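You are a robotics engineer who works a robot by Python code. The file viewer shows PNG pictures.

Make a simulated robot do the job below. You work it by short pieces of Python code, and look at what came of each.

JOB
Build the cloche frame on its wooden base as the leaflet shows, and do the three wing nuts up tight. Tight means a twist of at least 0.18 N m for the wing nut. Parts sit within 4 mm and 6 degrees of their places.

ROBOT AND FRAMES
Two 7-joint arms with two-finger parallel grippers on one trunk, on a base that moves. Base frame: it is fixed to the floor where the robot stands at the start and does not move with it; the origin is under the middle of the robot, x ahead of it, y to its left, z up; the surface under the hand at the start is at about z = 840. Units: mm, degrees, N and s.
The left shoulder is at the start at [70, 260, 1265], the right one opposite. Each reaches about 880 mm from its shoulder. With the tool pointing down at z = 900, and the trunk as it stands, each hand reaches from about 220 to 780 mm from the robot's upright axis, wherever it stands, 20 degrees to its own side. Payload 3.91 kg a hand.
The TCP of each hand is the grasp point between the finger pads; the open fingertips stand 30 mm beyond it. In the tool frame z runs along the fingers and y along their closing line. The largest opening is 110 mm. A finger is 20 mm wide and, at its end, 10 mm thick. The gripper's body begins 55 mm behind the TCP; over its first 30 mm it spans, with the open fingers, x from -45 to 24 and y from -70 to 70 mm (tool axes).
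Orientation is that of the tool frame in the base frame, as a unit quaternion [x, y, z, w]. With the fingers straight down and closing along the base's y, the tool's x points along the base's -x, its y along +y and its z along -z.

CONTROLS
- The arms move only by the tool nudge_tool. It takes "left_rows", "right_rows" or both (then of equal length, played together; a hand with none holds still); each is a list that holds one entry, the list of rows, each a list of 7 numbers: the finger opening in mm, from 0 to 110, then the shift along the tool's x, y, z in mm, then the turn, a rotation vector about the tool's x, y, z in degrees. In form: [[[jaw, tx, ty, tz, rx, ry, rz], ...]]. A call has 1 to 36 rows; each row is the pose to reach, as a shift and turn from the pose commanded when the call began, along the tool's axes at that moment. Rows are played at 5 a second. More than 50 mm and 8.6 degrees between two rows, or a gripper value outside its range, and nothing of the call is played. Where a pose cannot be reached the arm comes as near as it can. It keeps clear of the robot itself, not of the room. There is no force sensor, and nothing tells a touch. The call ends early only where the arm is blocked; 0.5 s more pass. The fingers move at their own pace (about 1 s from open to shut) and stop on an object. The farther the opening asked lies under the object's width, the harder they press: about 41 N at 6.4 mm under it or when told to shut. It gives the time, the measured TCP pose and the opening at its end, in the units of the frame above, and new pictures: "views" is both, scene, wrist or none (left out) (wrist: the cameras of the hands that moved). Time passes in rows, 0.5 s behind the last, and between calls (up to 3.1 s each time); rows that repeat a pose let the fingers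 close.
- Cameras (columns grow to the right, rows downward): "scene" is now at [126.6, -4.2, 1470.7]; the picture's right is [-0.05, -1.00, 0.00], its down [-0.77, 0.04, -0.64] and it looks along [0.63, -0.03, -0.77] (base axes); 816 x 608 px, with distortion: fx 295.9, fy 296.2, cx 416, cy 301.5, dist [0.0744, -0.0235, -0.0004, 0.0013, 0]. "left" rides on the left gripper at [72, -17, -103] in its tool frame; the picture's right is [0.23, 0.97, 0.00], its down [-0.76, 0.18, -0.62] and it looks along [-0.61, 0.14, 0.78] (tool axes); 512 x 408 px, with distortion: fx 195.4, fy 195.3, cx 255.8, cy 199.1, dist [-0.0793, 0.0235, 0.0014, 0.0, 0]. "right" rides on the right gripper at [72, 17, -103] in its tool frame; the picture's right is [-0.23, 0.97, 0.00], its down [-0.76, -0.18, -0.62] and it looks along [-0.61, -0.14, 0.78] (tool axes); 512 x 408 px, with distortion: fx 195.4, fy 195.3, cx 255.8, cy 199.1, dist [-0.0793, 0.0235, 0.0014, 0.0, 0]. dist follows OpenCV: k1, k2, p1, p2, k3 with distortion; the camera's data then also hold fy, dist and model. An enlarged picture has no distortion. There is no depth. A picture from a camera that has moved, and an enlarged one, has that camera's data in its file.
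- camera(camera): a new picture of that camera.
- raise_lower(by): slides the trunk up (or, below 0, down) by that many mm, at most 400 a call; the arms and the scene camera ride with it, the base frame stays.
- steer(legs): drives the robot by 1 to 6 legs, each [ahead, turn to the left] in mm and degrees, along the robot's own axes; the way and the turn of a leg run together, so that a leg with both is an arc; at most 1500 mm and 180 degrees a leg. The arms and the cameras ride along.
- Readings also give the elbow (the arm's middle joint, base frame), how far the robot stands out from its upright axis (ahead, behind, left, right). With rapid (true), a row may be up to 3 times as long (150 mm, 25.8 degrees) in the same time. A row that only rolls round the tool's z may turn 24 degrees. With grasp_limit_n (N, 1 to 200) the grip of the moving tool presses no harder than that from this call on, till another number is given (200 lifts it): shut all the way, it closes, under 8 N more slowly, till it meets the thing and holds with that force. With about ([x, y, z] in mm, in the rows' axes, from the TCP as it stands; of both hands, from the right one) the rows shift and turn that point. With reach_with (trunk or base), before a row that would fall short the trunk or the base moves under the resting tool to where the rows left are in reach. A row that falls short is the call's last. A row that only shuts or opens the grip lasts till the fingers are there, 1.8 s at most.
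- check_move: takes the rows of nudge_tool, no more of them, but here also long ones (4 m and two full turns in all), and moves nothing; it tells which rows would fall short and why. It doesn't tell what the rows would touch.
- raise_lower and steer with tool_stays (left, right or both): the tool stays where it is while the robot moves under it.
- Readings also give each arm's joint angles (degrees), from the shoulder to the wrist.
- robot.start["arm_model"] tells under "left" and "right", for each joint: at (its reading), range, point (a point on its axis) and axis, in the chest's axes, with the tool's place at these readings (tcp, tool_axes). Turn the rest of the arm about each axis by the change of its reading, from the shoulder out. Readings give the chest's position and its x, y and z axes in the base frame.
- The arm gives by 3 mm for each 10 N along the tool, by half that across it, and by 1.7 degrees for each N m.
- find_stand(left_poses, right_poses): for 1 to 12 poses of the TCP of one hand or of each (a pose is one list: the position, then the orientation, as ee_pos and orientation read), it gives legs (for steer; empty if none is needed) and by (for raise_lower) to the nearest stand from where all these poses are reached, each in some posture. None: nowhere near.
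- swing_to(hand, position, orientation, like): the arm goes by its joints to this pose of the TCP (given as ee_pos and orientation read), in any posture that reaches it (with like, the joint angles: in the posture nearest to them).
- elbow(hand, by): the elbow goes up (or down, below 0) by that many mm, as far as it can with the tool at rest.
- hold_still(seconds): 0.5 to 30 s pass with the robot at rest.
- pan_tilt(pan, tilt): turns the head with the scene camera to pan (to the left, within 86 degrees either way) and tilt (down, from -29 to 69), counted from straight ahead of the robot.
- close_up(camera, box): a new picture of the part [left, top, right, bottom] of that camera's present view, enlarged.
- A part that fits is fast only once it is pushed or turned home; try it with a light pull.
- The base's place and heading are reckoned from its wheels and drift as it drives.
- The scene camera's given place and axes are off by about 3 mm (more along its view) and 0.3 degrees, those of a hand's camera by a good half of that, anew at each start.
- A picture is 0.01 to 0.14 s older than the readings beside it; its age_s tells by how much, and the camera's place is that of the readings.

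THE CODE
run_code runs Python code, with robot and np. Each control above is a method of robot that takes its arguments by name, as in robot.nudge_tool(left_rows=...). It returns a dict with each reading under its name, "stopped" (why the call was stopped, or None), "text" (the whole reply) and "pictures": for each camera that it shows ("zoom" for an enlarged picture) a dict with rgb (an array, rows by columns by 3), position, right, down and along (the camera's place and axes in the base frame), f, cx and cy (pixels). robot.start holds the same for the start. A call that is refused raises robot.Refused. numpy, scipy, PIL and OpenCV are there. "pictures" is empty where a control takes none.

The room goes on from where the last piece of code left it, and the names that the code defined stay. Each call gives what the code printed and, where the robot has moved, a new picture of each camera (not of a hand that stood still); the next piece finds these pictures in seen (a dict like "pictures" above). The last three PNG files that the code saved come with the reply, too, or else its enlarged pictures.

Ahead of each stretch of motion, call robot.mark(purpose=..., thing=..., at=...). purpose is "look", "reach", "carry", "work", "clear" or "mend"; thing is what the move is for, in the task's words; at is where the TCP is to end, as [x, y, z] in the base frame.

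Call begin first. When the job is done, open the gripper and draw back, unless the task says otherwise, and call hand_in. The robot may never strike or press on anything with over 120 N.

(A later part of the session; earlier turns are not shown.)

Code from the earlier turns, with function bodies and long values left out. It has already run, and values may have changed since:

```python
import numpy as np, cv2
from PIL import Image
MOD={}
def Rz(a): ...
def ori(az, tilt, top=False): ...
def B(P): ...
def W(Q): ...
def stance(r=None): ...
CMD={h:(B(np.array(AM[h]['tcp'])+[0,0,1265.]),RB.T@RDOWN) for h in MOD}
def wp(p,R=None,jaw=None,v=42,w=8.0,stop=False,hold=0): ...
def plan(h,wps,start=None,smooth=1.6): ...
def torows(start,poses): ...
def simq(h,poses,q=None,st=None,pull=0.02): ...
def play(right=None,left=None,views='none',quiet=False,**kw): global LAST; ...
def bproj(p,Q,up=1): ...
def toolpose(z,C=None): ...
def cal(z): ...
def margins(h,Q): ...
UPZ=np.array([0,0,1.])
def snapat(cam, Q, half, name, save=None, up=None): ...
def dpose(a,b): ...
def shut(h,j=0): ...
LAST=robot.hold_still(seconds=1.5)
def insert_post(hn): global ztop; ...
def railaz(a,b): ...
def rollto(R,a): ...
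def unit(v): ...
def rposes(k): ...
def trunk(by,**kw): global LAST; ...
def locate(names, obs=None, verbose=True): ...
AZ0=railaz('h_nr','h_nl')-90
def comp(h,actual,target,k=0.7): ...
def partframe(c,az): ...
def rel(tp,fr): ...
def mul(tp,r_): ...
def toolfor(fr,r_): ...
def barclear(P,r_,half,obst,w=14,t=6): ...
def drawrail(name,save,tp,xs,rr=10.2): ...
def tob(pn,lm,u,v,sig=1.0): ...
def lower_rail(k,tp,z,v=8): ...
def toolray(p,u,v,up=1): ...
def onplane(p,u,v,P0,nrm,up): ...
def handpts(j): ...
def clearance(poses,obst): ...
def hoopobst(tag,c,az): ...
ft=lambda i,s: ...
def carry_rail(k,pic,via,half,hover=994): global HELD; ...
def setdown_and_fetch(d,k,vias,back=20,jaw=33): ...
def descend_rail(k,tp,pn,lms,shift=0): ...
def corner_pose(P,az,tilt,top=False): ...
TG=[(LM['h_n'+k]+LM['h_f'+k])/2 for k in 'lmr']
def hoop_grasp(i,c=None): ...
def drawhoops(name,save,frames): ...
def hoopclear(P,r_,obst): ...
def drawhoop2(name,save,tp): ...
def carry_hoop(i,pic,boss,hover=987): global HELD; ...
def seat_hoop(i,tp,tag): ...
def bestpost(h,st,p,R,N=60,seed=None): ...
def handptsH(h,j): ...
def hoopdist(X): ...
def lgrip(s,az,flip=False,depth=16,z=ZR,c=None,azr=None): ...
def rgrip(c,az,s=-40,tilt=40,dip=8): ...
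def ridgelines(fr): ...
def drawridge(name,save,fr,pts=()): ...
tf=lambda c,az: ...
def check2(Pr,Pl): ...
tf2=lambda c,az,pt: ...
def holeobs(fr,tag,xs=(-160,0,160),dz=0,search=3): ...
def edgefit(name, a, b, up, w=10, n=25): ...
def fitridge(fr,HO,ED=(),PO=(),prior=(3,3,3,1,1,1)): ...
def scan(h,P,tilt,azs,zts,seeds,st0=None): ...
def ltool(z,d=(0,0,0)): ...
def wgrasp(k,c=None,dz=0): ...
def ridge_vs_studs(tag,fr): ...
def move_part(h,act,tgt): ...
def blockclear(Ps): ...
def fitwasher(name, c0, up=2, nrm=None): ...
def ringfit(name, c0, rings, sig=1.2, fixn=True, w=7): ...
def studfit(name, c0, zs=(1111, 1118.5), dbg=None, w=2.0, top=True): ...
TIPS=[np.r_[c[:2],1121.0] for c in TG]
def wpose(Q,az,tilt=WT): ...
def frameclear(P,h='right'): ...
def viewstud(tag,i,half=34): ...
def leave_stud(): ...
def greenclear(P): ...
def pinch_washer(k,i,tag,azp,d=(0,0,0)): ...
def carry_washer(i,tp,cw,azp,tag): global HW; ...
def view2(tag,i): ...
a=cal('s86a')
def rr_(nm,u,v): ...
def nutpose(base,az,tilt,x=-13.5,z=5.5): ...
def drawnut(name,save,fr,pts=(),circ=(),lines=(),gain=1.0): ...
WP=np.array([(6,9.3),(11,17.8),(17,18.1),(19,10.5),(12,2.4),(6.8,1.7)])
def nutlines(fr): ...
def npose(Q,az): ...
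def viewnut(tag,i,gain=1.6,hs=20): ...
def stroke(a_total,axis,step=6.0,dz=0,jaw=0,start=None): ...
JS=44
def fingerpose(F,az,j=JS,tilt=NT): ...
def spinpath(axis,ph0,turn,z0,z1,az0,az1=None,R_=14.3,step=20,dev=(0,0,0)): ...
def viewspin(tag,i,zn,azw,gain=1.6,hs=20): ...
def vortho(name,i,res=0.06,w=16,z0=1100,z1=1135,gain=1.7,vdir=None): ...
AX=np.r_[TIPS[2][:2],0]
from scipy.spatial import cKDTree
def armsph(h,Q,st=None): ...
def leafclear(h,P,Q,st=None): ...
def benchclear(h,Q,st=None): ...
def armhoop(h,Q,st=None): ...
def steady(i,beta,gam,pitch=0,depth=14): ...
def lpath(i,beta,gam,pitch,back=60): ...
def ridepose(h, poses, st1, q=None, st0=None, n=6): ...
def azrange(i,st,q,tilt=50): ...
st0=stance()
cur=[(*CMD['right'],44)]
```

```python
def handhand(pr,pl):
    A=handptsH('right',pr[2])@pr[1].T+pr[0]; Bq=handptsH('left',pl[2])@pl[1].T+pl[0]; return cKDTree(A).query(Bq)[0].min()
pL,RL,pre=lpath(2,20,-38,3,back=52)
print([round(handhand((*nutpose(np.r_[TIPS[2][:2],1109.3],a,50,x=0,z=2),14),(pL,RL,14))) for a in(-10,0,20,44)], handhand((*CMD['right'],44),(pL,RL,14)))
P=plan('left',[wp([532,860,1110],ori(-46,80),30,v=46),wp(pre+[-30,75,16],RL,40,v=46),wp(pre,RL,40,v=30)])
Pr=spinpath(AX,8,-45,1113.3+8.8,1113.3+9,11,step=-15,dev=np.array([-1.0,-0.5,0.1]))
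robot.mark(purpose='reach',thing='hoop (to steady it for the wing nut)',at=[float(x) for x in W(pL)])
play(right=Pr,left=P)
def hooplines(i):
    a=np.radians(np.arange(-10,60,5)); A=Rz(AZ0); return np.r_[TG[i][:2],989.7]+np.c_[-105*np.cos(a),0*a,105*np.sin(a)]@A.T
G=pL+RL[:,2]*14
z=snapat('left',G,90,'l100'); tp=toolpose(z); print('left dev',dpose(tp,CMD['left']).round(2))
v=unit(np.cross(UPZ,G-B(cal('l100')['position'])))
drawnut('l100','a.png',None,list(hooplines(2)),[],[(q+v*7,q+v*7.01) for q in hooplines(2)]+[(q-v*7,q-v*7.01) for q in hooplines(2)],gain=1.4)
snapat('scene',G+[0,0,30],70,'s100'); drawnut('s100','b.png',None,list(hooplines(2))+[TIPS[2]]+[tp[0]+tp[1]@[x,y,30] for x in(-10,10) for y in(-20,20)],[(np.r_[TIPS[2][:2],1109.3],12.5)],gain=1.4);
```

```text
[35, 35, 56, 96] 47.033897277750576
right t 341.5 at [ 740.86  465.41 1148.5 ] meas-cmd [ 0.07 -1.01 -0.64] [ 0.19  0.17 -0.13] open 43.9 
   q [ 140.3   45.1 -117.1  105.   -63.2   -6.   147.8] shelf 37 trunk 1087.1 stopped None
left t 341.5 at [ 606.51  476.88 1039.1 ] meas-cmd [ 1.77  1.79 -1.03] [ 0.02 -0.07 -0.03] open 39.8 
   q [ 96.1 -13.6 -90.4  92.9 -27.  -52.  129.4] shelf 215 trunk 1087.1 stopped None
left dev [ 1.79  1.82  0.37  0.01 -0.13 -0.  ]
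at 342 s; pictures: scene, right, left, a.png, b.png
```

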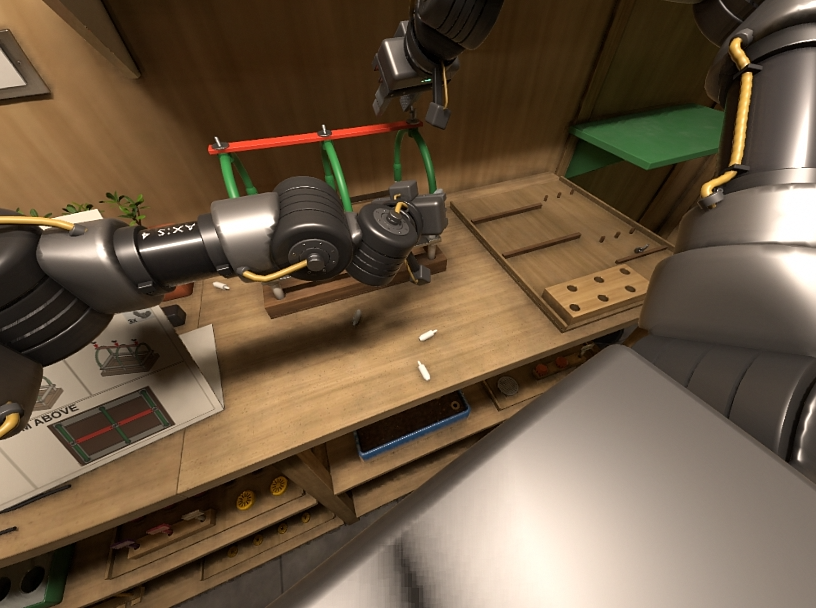

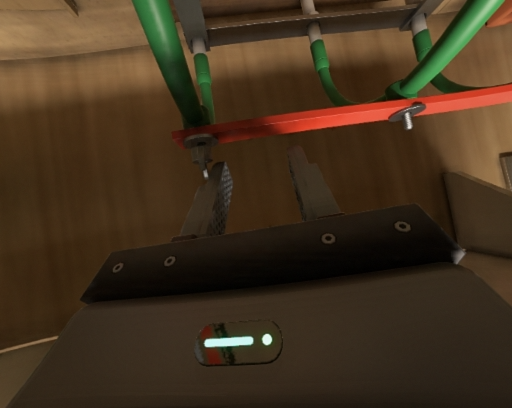

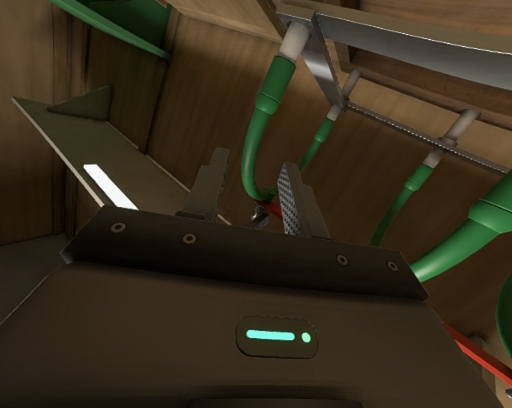

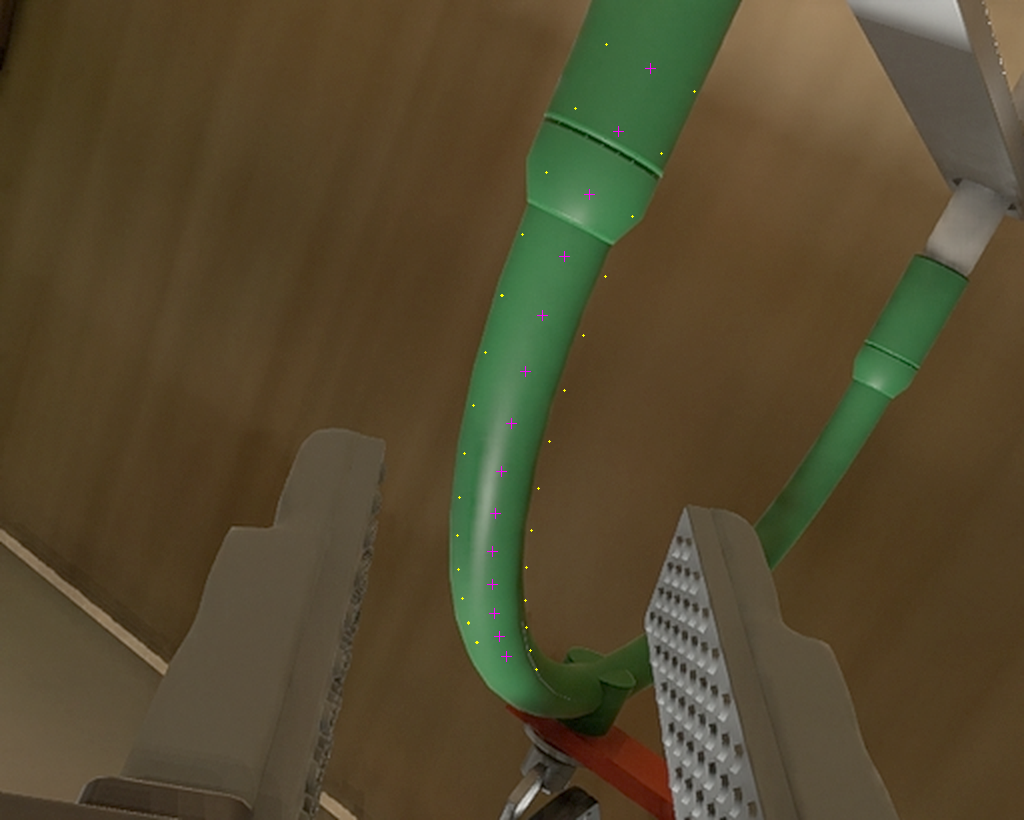

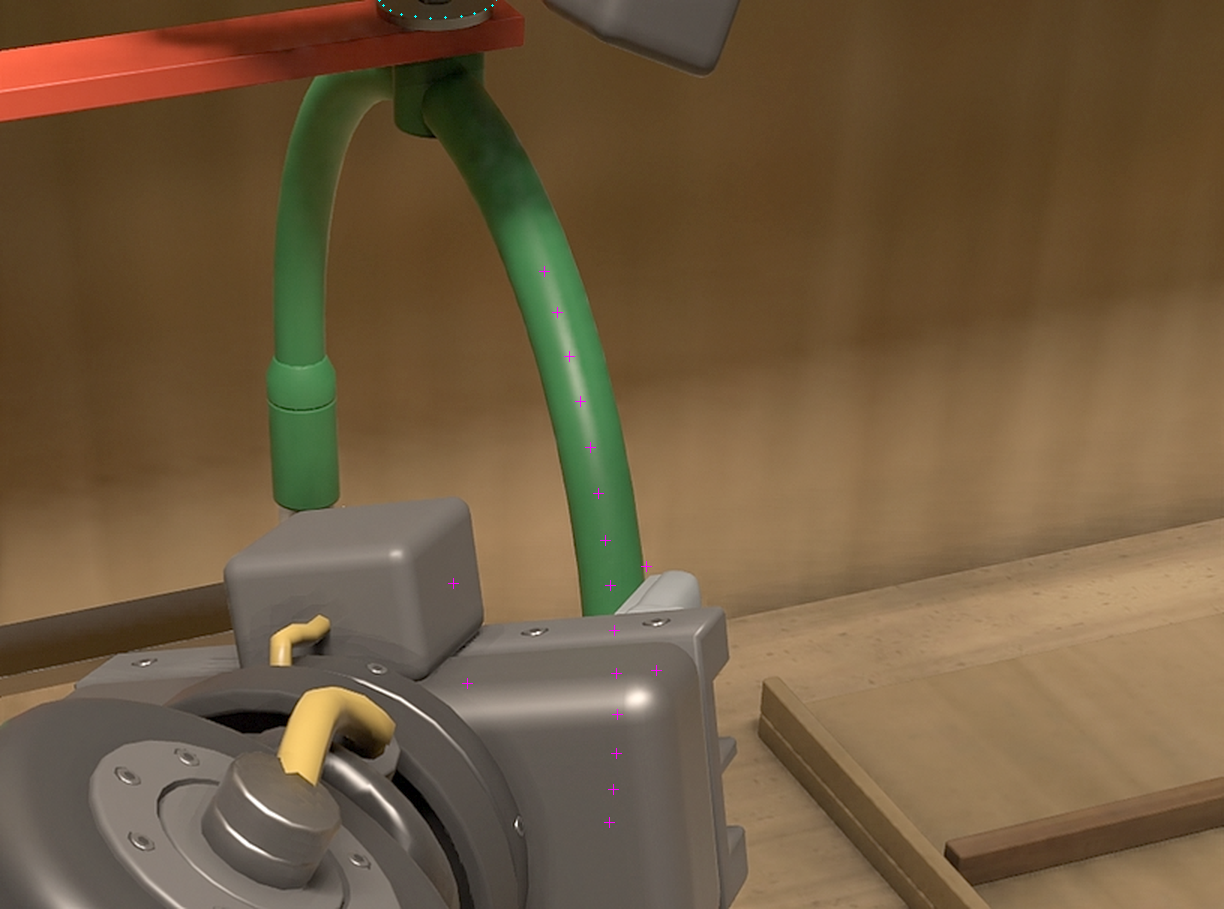

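```python
pg=pL-RL[:,1]*3.4
P=plan('left',[wp(pg-RL[:,2]*28,RL,36,v=24),wp(pg,RL,26,v=18,stop=True)]); 
play(left=P,quiet=True); play(left=shut('left',0))
z=snapat('left',G,70,'l101'); tp=toolpose(z); print('left dev',dpose(tp,CMD['left']).round(2))
drawnut('l101','c.png',None,list(hooplines(2)),[],gain=1.4)
tp=viewspin('101',2,1113.3,-9)
```

```text
left t 343.5 at [ 643.06  440.08 1027.8 ] meas-cmd [ 1.57  0.35 -1.61] [-0.05 -0.05  0.05] open 13.1 
   q [ 95.4 -19.4 -93.9  79.  -20.  -44.6 124.6] shelf 207 trunk 1087.3 stopped None
left dev [ 1.15  0.52 -0.66 -0.    0.04  0.04]
finger r 13.8 ph 49 z 9.5 dev [-0.44 -1.63  0.73  0.19  0.13 -0.13]
at 344 s; pictures: scene, left, c.png, a.png, b.png
```

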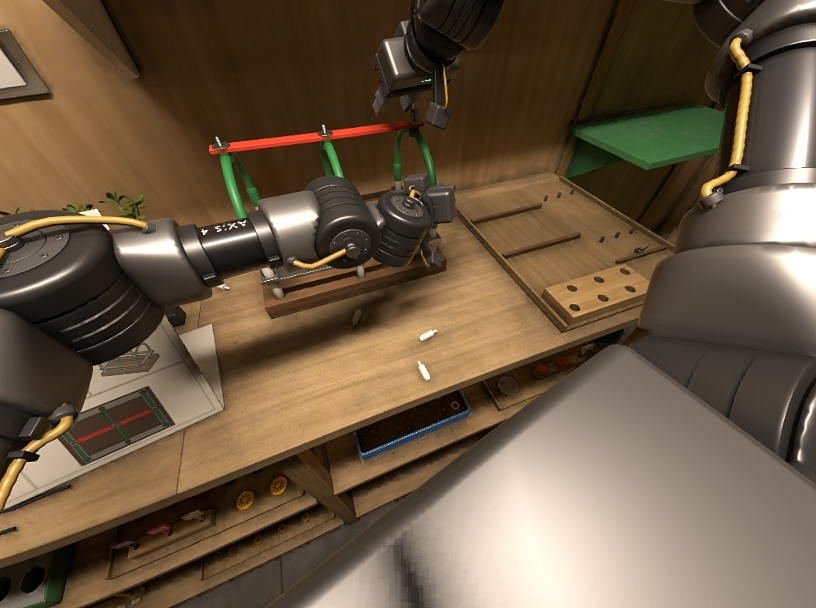

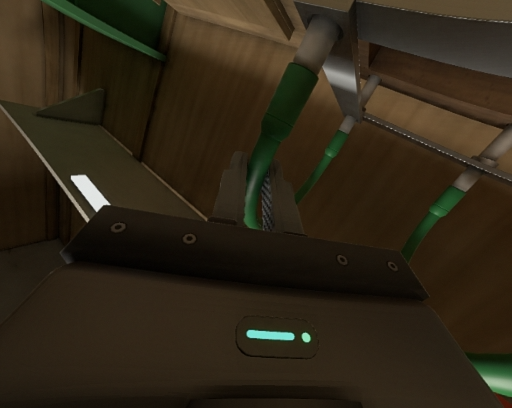

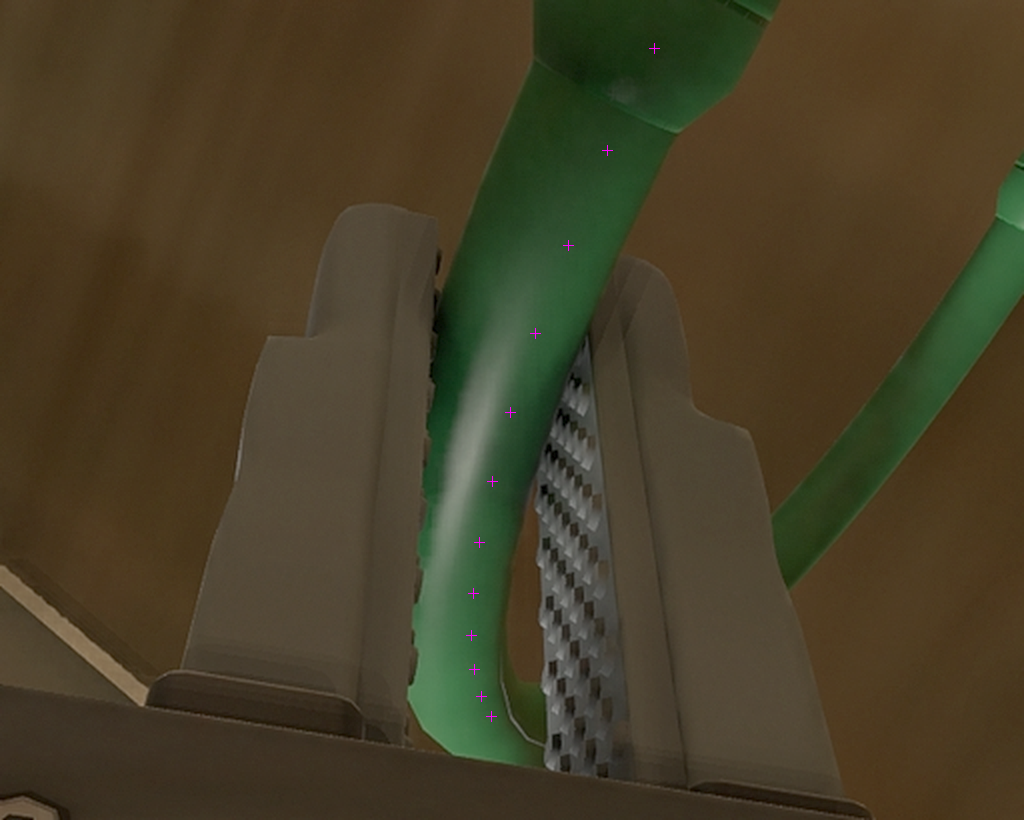

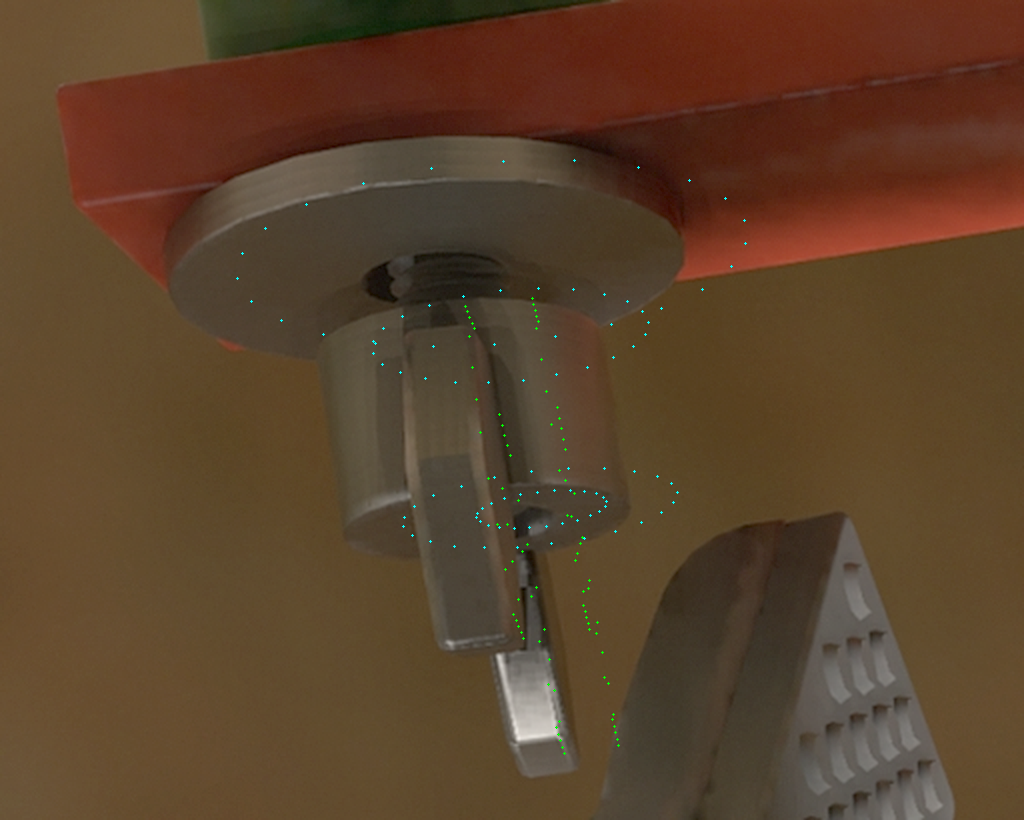

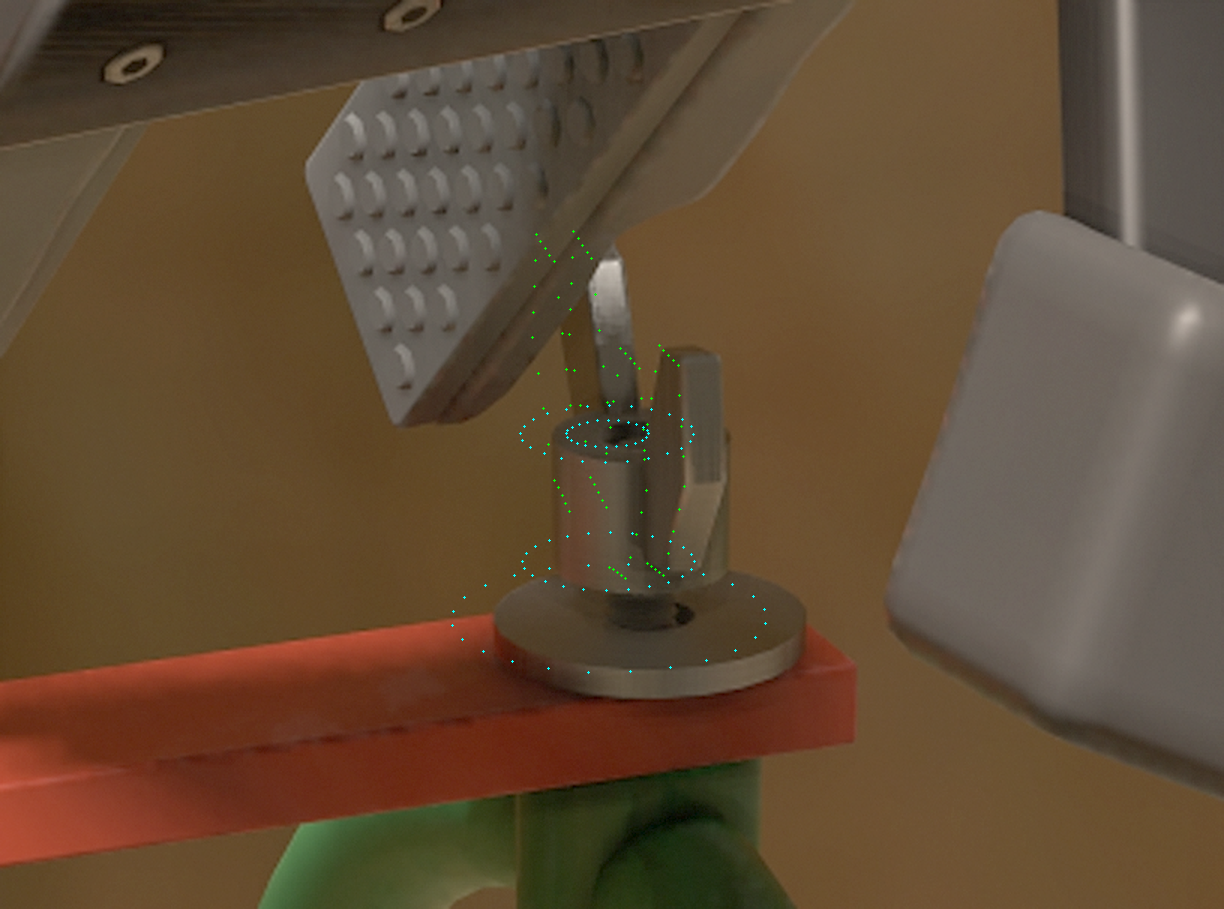

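```python
def hubfit(name,c0,show=True,gain=1.7):
    # c0: guess of the washer's top centre. returns washer centre, hub axis (n from the washer), gap under the nut
    c=np.array(c0,float)
    for w in(70,25,8):
        c,tl,r=ringfit(name,c,[(12.5,0,(75,286)),(12.5,-2.1,(110,251))],w=w/2 if w>8 else 5)
    return c,r
def vimg(name,c,res=0.05,w=21,z0=-8,z1=28,gain=1.7,vdir=None):
    p=cal(name); v=unit(np.cross(UPZ,c-B(p['position']))) if vdir is None else vdir
    Z_,S_=np.meshgrid(np.arange(z1,z0,-res),np.arange(w,-w,-res),indexing='ij'); X=c+S_.ravel()[:,None]*v+Z_.ravel()[:,None]*UPZ
    uv=bproj(p,X).reshape(Z_.shape+(2,)).astype(np.float32); im=cv2.remap(p['rgb'],uv[...,0],uv[...,1],cv2.INTER_CUBIC); im=(255*(im/255.)**(1/gain)).astype(np.uint8)
    o=B(p['position']); nrm=np.cross(v,UPZ)
    def to(X):
        X=np.atleast_2d(X); d=X-o; t=((c-o)@nrm)/(d@nrm); Y=o+d*t[:,None]-c; return np.c_[(w-Y@v)/res,(z1-Y[:,2])/res]
    return im,to
def nutview(names,c,gap,azw,save='a.png',cw=None):
    ims=[]
    for nm in names:
        im,to=vimg(nm,c); Ls,C=nutlines(partframe(c+UPZ*gap,azw)); a=np.radians(np.arange(0,360,10))
        for q in np.vstack([np.linspace(a_,b_,5) for a_,b_ in Ls]): cv2.circle(im,tuple(int(round(x)) for x in to(q)[0]),1,(0,255,0),-1)
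        for cc in list(C)+[(c if cw is None else cw,12.5)]:
            for q in to(np.array(cc[0])+np.c_[np.cos(a),np.sin(a),0*a]*cc[1]): cv2.circle(im,tuple(int(round(x)) for x in q),1,(0,255,255),-1)
        cv2.putText(im,nm,(10,20),0,.6,(255,255,0)); ims.append(im)
    Image.fromarray(np.hstack(ims)).save(save)
for nm,g in(('r96',[0,0,0]),('r98',[0,0,0]),('r99',[0,-3.5,1]),('r101',[-2,-3,1])):
    c,r=hubfit(nm,np.r_[TIPS[2][:2],1109.3]+g); print(nm,c.round(2),round(r,2))
nutview(['r101','s101'],c+[0,0.5,0],3.8,-9,cw=c)
```

```text
r96 [ 753.42  431.12 1109.42] 0.11
r98 [ 753.07  431.46 1108.81] 0.3
r99 [ 752.84  427.67 1110.41] 0.26
r101 [ 752.25  427.9  1109.76] 0.28
at 344 s; pictures: a.png
```

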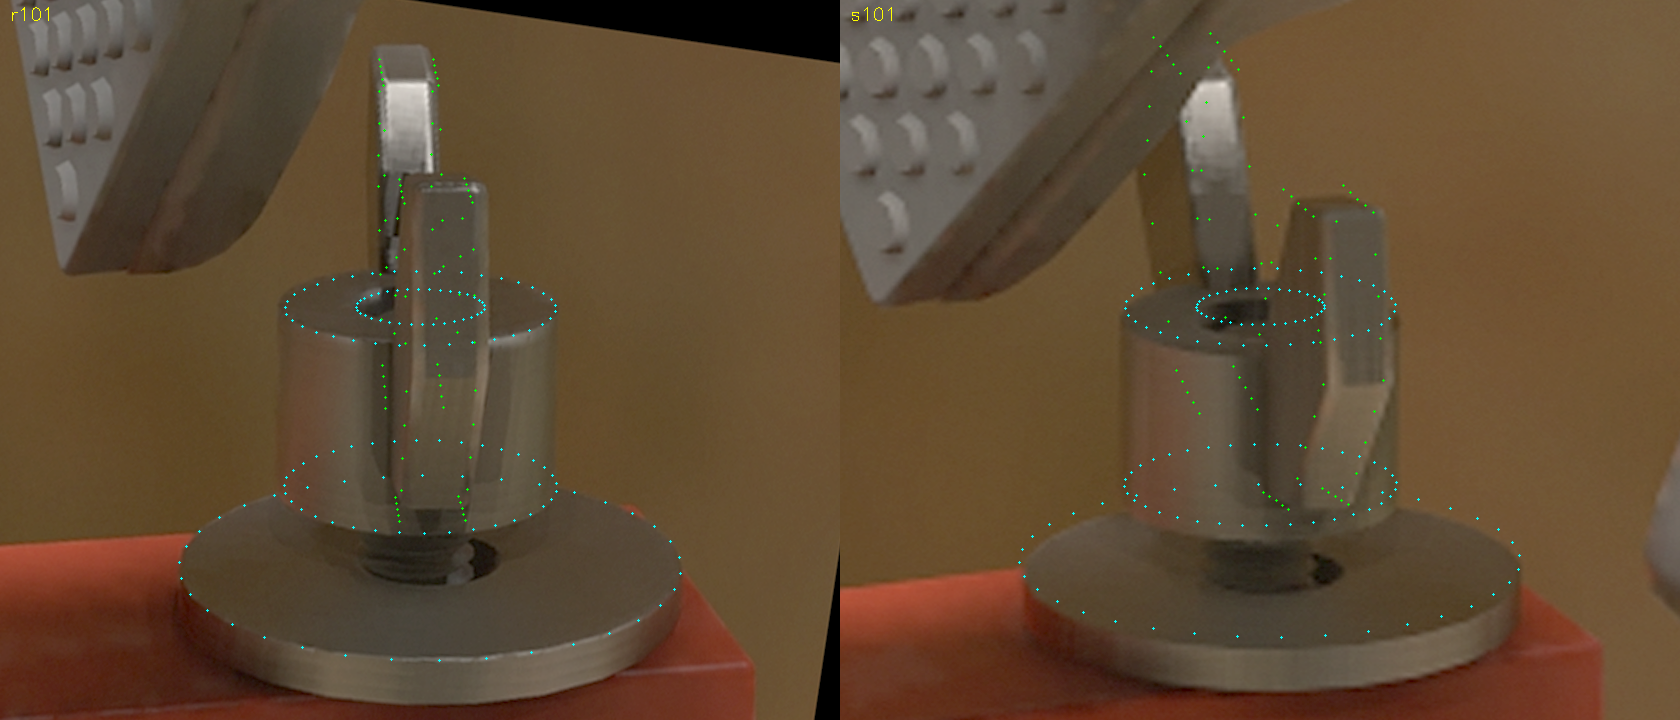

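```python
from matplotlib.path import Path as MPath
poly=np.array([(5,1.7),(5,8.9)]+[tuple(x) for x in WP]); print(poly)
gr=np.array([(r,z) for r in np.arange(5,19.1,.7) for z in np.arange(1.5,18.2,.7)]); gr=np.r_[gr[MPath(poly).contains_points(gr)],poly]
WING=np.array([(s*r,y,z) for r,z in gr for y in(-1.5,1.5) for s in(-1,1)])
a=np.radians(np.arange(0,360,10)); HUB=np.array([(6.8*np.cos(t),6.8*np.sin(t),z) for t in a for z in(3,6,8.9)])
def fingerdist(X,p,R,j,side=-1):
    L_=(X-p)@R; y=side*L_[:,1]-j/2
    d1=np.linalg.norm(np.maximum(np.c_[np.abs(L_[:,0])-10.5,np.abs(y-5)-5,L_[:,2]-30.5],0),axis=1)
    d2=np.linalg.norm(np.maximum(np.c_[np.abs(L_[:,0])-10.5,np.abs(y-8)-8,L_[:,2]-12],0),axis=1)
    return np.minimum(d1,d2)
def leadfree(ph,zf,R_,az,off=(0,0)):
    p,R=fingerpose([R_*np.cos(np.radians(ph))+off[0],R_*np.sin(np.radians(ph))+off[1],zf],az)
    lead=np.arange(0,180,2); fr=np.array([fingerdist(WING@Rz(ph-l).T,p,R,JS).min()>0 for l in lead])
    return (lead[fr].min(),lead[fr].max(),round(fingerdist(HUB,p,R,JS).min(),1)) if fr.any() else None
for zf,R_ in((7,14.3),(8.5,14.3),(7,15.5)):
    print(zf,R_,[(ph,)+tuple(float(x) for x in leadfree(ph,zf,R_,11)) for ph in range(180,-180,-30)])
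```

```text
Traceback (most recent call last):
  File "code184", line 1, in <module>
    from matplotlib.path import Path as MPath
ModuleNotFoundError: No module named 'matplotlib'
at 344 s; pictures: none, as the robot has not moved
```

```python
poly=np.array([(5,1.7),(5,8.9)]+[tuple(x) for x in WP],np.float32); print(poly.tolist())
gr=np.array([(r,z) for r in np.arange(5,19.1,.7) for z in np.arange(1.5,18.2,.7) if cv2.pointPolygonTest(poly,(float(r),float(z)),False)>=0]); gr=np.r_[gr,poly]
WING=np.array([(s*r,y,z) for r,z in gr for y in(-1.5,1.5) for s in(-1,1)])
a=np.radians(np.arange(0,360,10)); HUB=np.array([(6.8*np.cos(t),6.8*np.sin(t),z) for t in a for z in(3,6,8.9)])
def fingerdist(X,p,R,j,side=-1):
    L_=(X-p)@R; y=side*L_[:,1]-j/2
    d1=np.linalg.norm(np.maximum(np.c_[np.abs(L_[:,0])-10.5,np.abs(y-5)-5,L_[:,2]-30.5],0),axis=1)
    d2=np.linalg.norm(np.maximum(np.c_[np.abs(L_[:,0])-10.5,np.abs(y-8)-8,L_[:,2]-12],0),axis=1)
    return np.minimum(d1,d2)
def leadfree(ph,zf,R_,az,off=(0,0)):
    p,R=fingerpose([R_*np.cos(np.radians(ph))+off[0],R_*np.sin(np.radians(ph))+off[1],zf],az)
    lead=np.arange(0,180,2); fr=np.array([fingerdist(WING@Rz(ph-l).T,p,R,JS).min()>0 for l in lead])
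    return (int(lead[fr].min()),int(lead[fr].max()),round(float(fingerdist(HUB,p,R,JS).min()),1)) if fr.any() else None
for zf,R_ in((7,14.3),(8.5,14.3),(7,15.5)):
    print(zf,R_,[(ph,leadfree(ph,zf,R_,11)) for ph in range(180,-180,-30)])
```

```text
[[5.0, 1.7000000476837158], [5.0, 8.899999618530273], [6.0, 9.300000190734863], [11.0, 17.799999237060547], [17.0, 18.100000381469727], [19.0, 10.5], [12.0, 2.4000000953674316], [6.800000190734863, 1.7000000476837158]]
7 14.3 [(180, (50, 142, 3.8)), (150, (52, 148, 2.3)), (120, (54, 132, 2.1)), (90, (48, 114, 2.2)), (60, (36, 108, 1.4)), (30, (34, 114, 2.4)), (0, (56, 140, 2.7)), (-30, (72, 148, 1.5)), (-60, (72, 134, 1.8)), (-90, (54, 124, 2.3)), (-120, (36, 128, 2.1)), (-150, (32, 126, 3.4))]
8.5 14.3 [(180, (44, 144, 4.8)), (150, (46, 148, 3.2)), (120, (48, 132, 2.4)), (90, (46, 118, 2.4)), (60, (36, 118, 2.4)), (30, (32, 126, 3.5)), (0, (50, 142, 3.8)), (-30, (64, 148, 2.5)), (-60, (68, 136, 2.2)), (-90, (54, 130, 2.4)), (-120, (36, 136, 2.8)), (-150, (32, 130, 4.4))]
7 15.5 [(180, (46, 146, 4.7)), (150, (48, 150, 3.2)), (120, (52, 136, 3.2)), (90, (46, 118, 3.4)), (60, (32, 112, 2.3)), (30, (30, 120, 3.1)), (0, (52, 144, 3.5)), (-30, (68, 150, 2.4)), (-60, (68, 138, 3.0)), (-90, (48, 128, 3.4)), (-120, (34, 132, 3.1)), (-150, (28, 126, 4.3))]
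at 344 s; pictures: none, as the robot has not moved
```

```python
AX=np.array([752.4,430.9,0]); DEV=np.array([-1.0,-0.6,0.5])
Pr=spinpath(AX,50,150,1113.2+9,1113.2+8,11,R_=15,step=17,dev=DEV)
pl,Rl=CMD['left']; Pl=[(pl+np.array([0.2,2.4,0])*t,Rl,0) for t in(.5,1)]
robot.mark(purpose='work',thing='wing nut',at=[float(x) for x in W(Pr[-1][0])])
play(right=Pr,left=Pl)
def spinlook(tag,i,gap,azw,guess=(0,0,0),save='a.png'):
    c0=np.r_[TIPS[i][:2],1109.3]+guess
    z=snapat('right',c0+UPZ*10,40,'r'+tag); tp=toolpose(z); snapat('scene',c0+UPZ*10,22,'s'+tag)
    c,r=hubfit('r'+tag,c0); F=tp[0]+tp[1]@[10,-(LAST['right_opening']/2+5),30]; d=F-c
    print('washer',c.round(2),round(r,2),'finger r %.1f ph %.0f z %.1f'%(np.hypot(*d[:2]),np.degrees(np.arctan2(d[1],d[0])),d[2]-gap),'dev',dpose(tp,CMD['right']).round(2))
    nutview(['r'+tag,'s'+tag],c,gap,azw,save); return c,tp
c,tp=spinlook('102',2,3.3,-145)
```

```text
right t 345.7 at [ 730.78  442.34 1150.1 ] meas-cmd [1.39 2.27 2.46] [ 0.22 -0.83  0.39] open 43.8 
   q [ 141.4   49.5 -116.6  107.3  -63.7   -6.5  145.1] shelf 38 trunk 1087.4 stopped None
left t 345.7 at [ 639.07  440.66 1028.5 ] meas-cmd [-2.62 -1.46 -0.91] [ 0.57 -0.83 -0.55] open 13.2 
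   q [ 95.7 -19.  -94.4  80.  -19.3 -44.6 123.8] shelf 209 trunk 1087.4 stopped None
washer [ 763.93  430.96 1105.05] 1.04 finger r 16.1 ph -131 z 15.8 dev [ 1.99  1.76  3.22  0.29 -0.85  0.43]
at 346 s; pictures: scene, right, left, a.png
```

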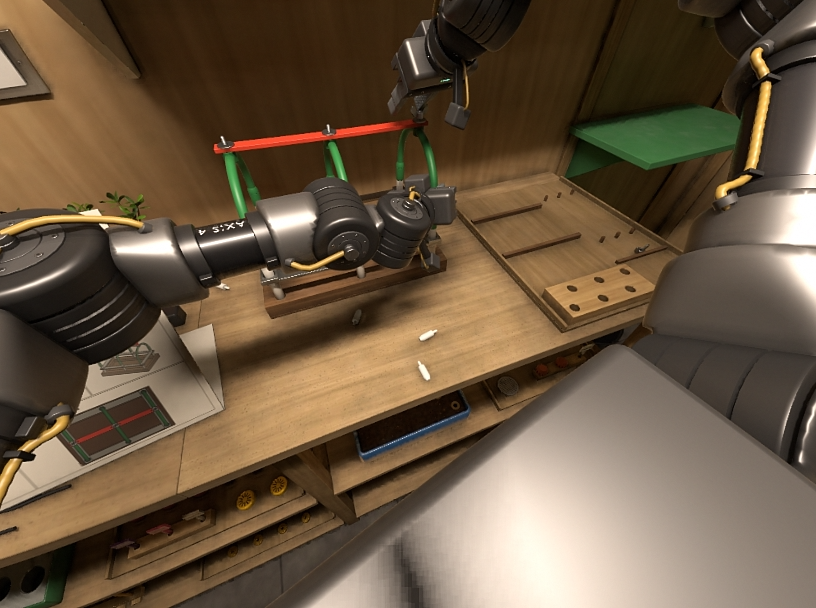

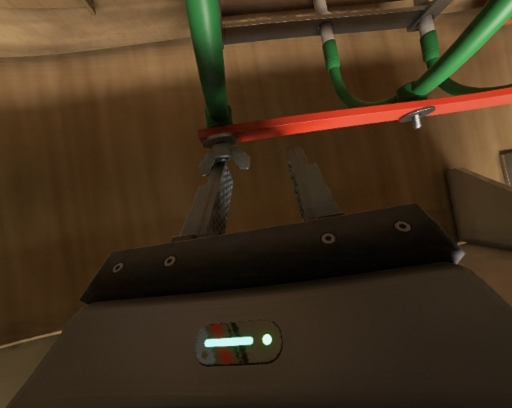

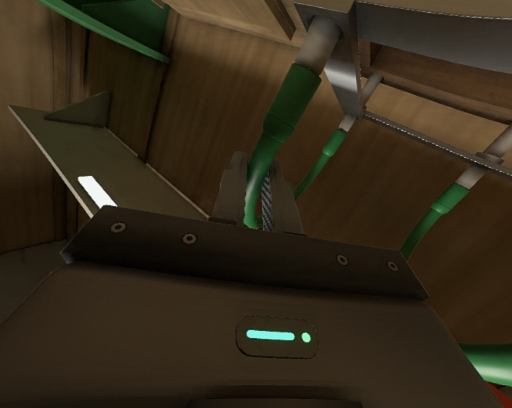

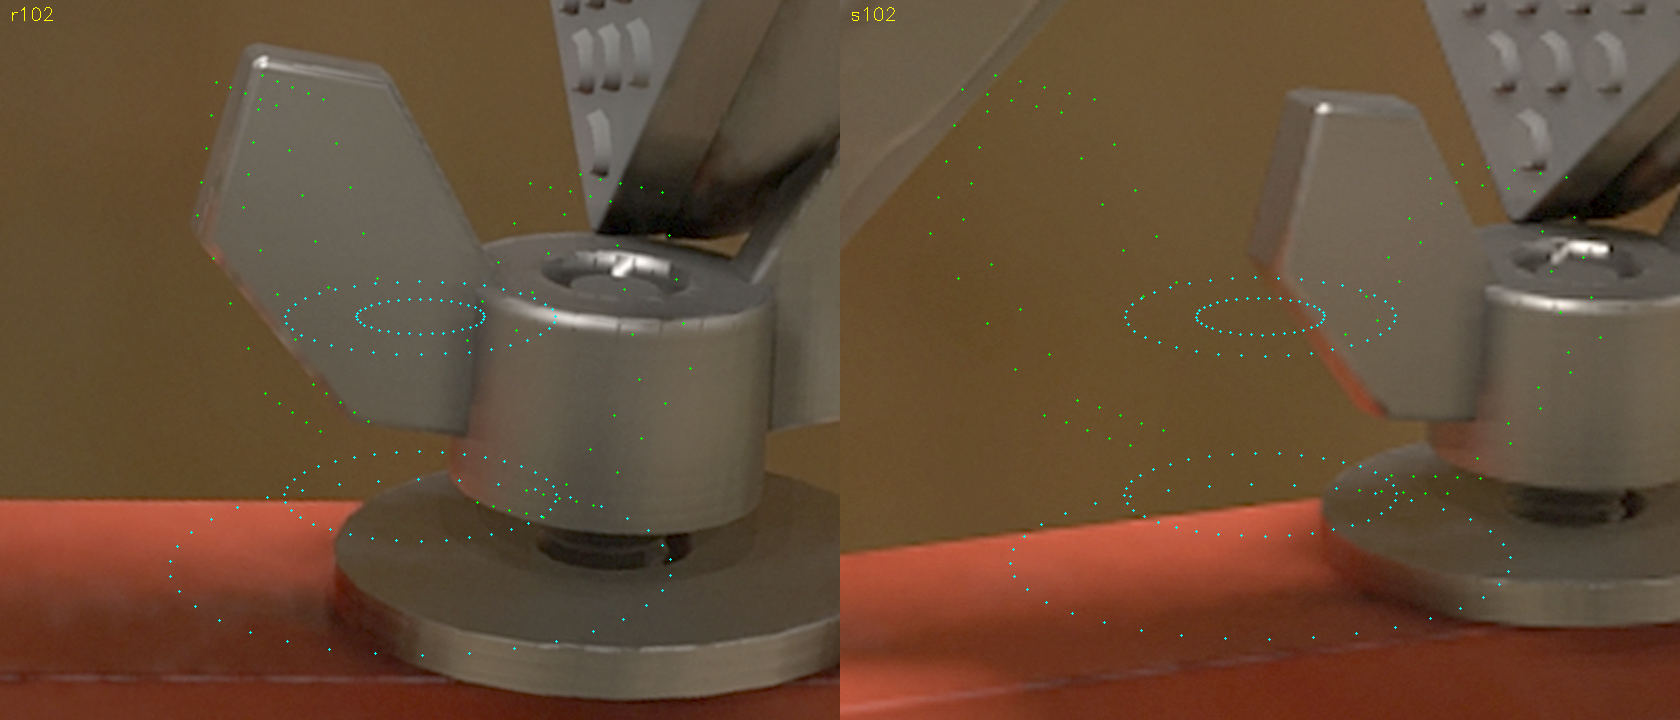

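```python
z=snapat('left',np.array([857,430,965.]),45,'l102',save='a.png')
z=snapat('right',np.array([857,430,965.]),45,'r102b',save='b.png')
z=snapat('scene',np.array([755,590,1000.]),130,'s102w',save='c.png')
c,r=hubfit('r102',np.array([742,424,1109.]));print(c,r)
```

```text
[ 753.16  418.79 1103.94] 1.546820476202144
at 346 s; pictures: a.png, b.png, c.png
```

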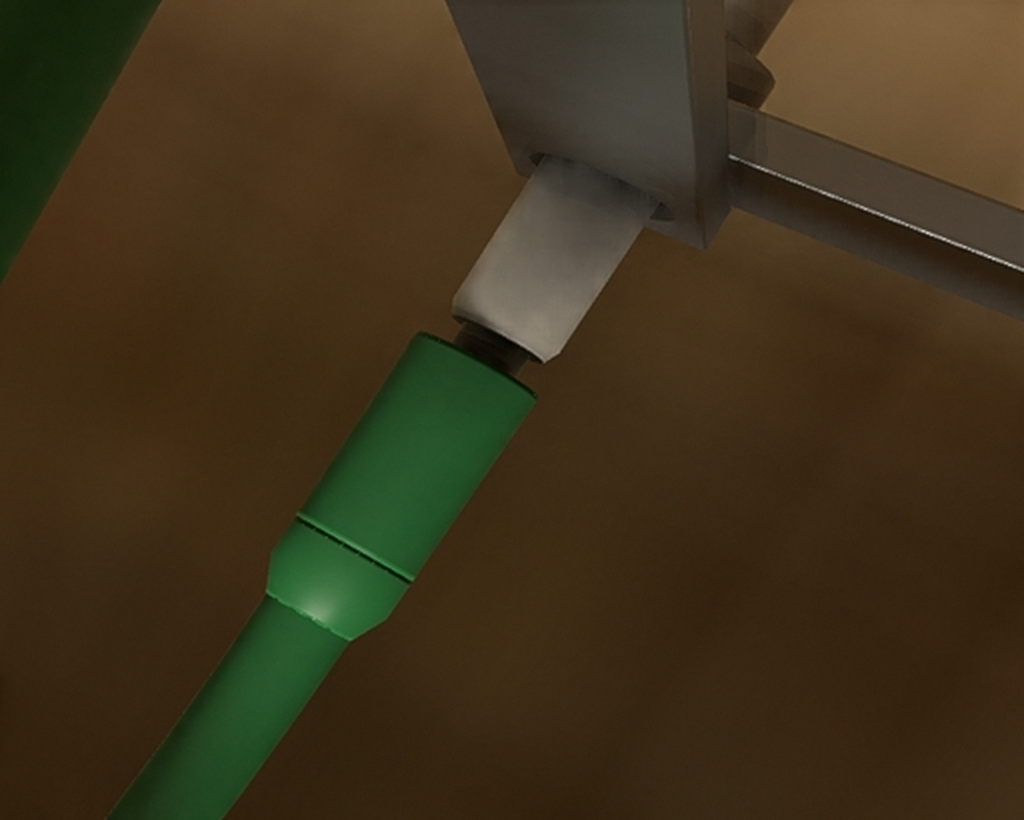

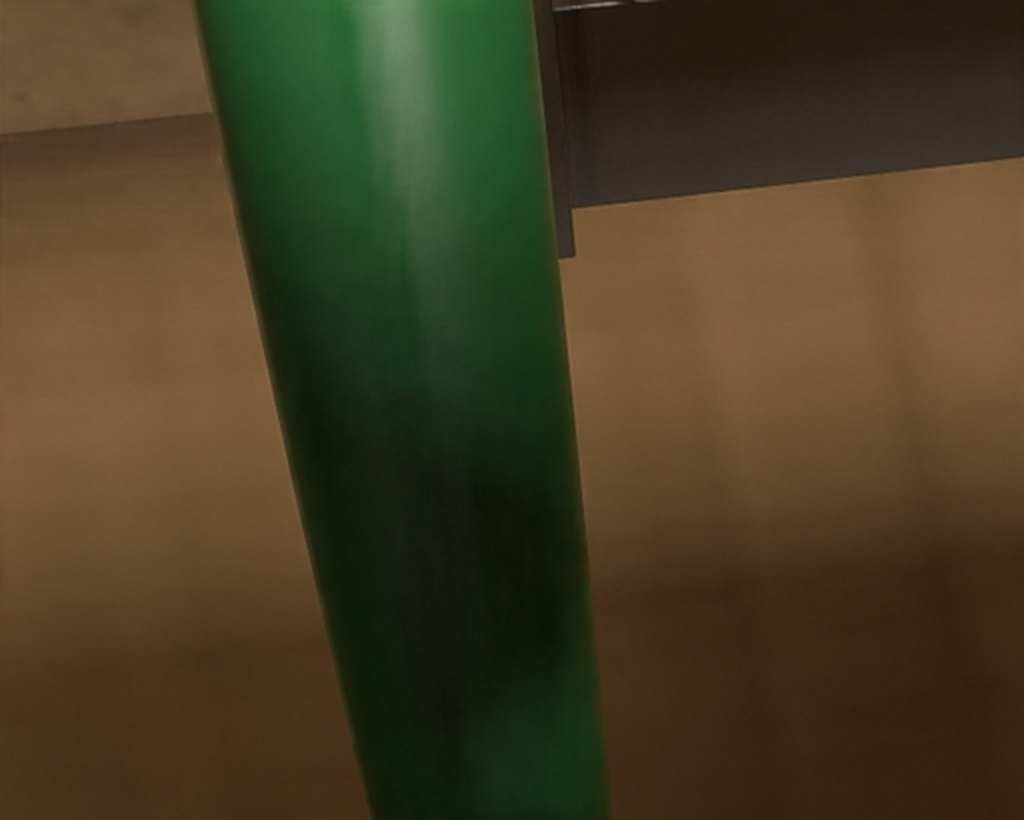

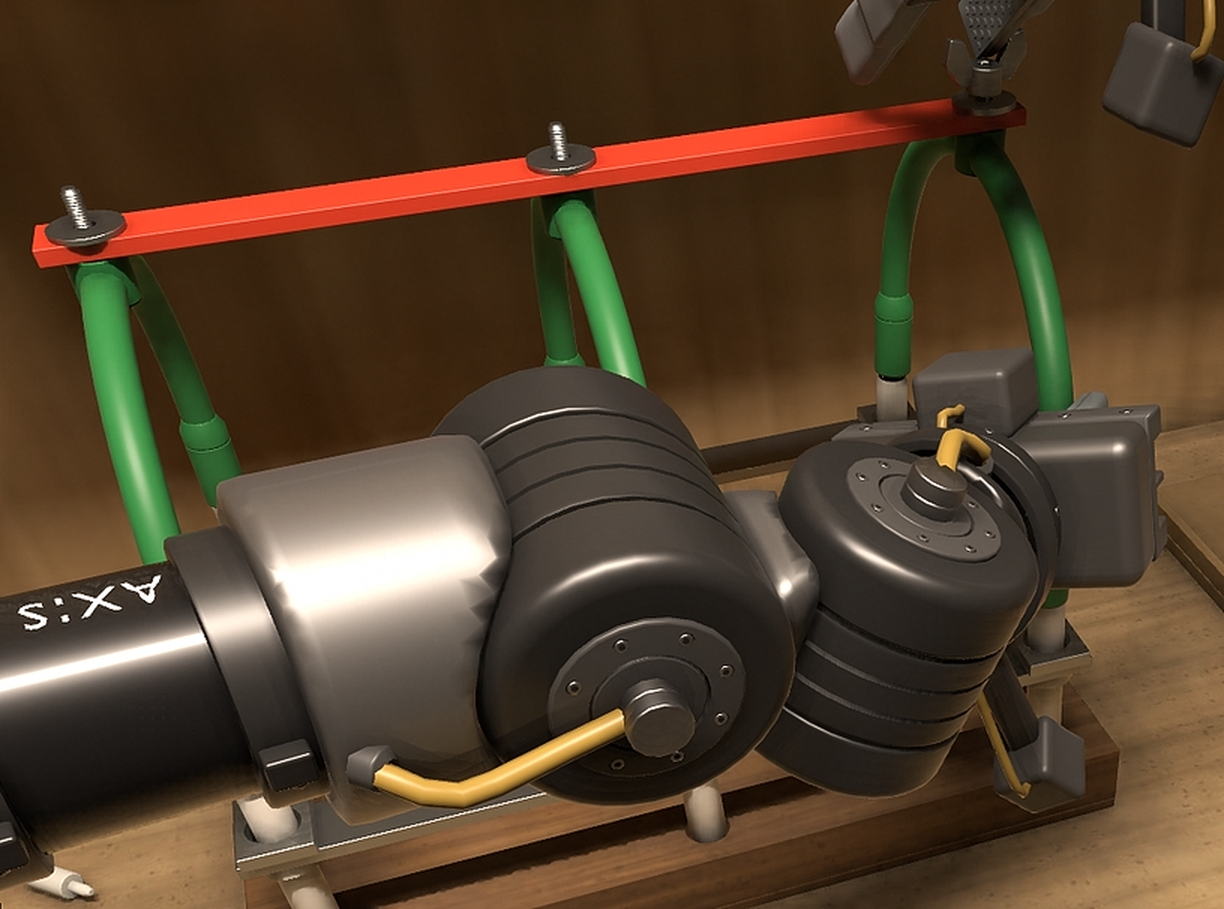

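```python
p,R=CMD['right']
Pr=plan('right',[wp(p+[5,8,4],v=4.5),wp(p+[5,10,17],v=7)])
print([(q[0]-p).round(1) for q in Pr]); Q,E,S=simq('right',Pr); print(S.min())
pl,Rl=CMD['left']; Pl=[(pl,Rl,0)]*3+[(pl,Rl,30)]*3
robot.mark(purpose='mend',thing='hoop',at=[float(x) for x in W(Pr[-1][0])])
play(right=Pr,left=Pl)
z=snapat('left',np.array([857,430,965.]),45,'l103',save='b.png')
z=snapat('scene',np.array([755,590,1000.]),130,'s103w',save='c.png')
c,tp=spinlook('103',2,3.5,-75)
```

```text
[array([0.7, 1.1, 0.5]), array([2.5, 3.9, 2. ]), array([4.3, 7. , 4.3]), array([5. , 8.8, 9.3]), array([ 5. ,  9.7, 14.9]), array([ 5., 10., 17.])]
23.81604089671925
right t 347.3 at [ 731.53  448.65 1163.9 ] meas-cmd [-2.86 -1.42 -0.74] [ 0.14  0.16 -0.03] open 43.9 
   q [ 141.9   47.  -115.6  104.7  -65.5   -4.1  145.8] shelf 23 trunk 1087.3 stopped None
left t 347.3 at [ 644.41  444.04 1028.5 ] meas-cmd [ 2.72  1.92 -0.91] [-0.18  0.13  0.07] open 30.1 
   q [ 95.3 -18.9 -93.8  79.7 -19.8 -44.8 124.5] shelf 207 trunk 1087.3 stopped None
washer [ 749.74  428.96 1110.42] 0.28 finger r 4.6 ph -38 z 24.2 dev [-2.3  -0.66  0.49  0.14  0.15 -0.08]
at 347 s; pictures: scene, right, left, b.png, c.png, a.png
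```

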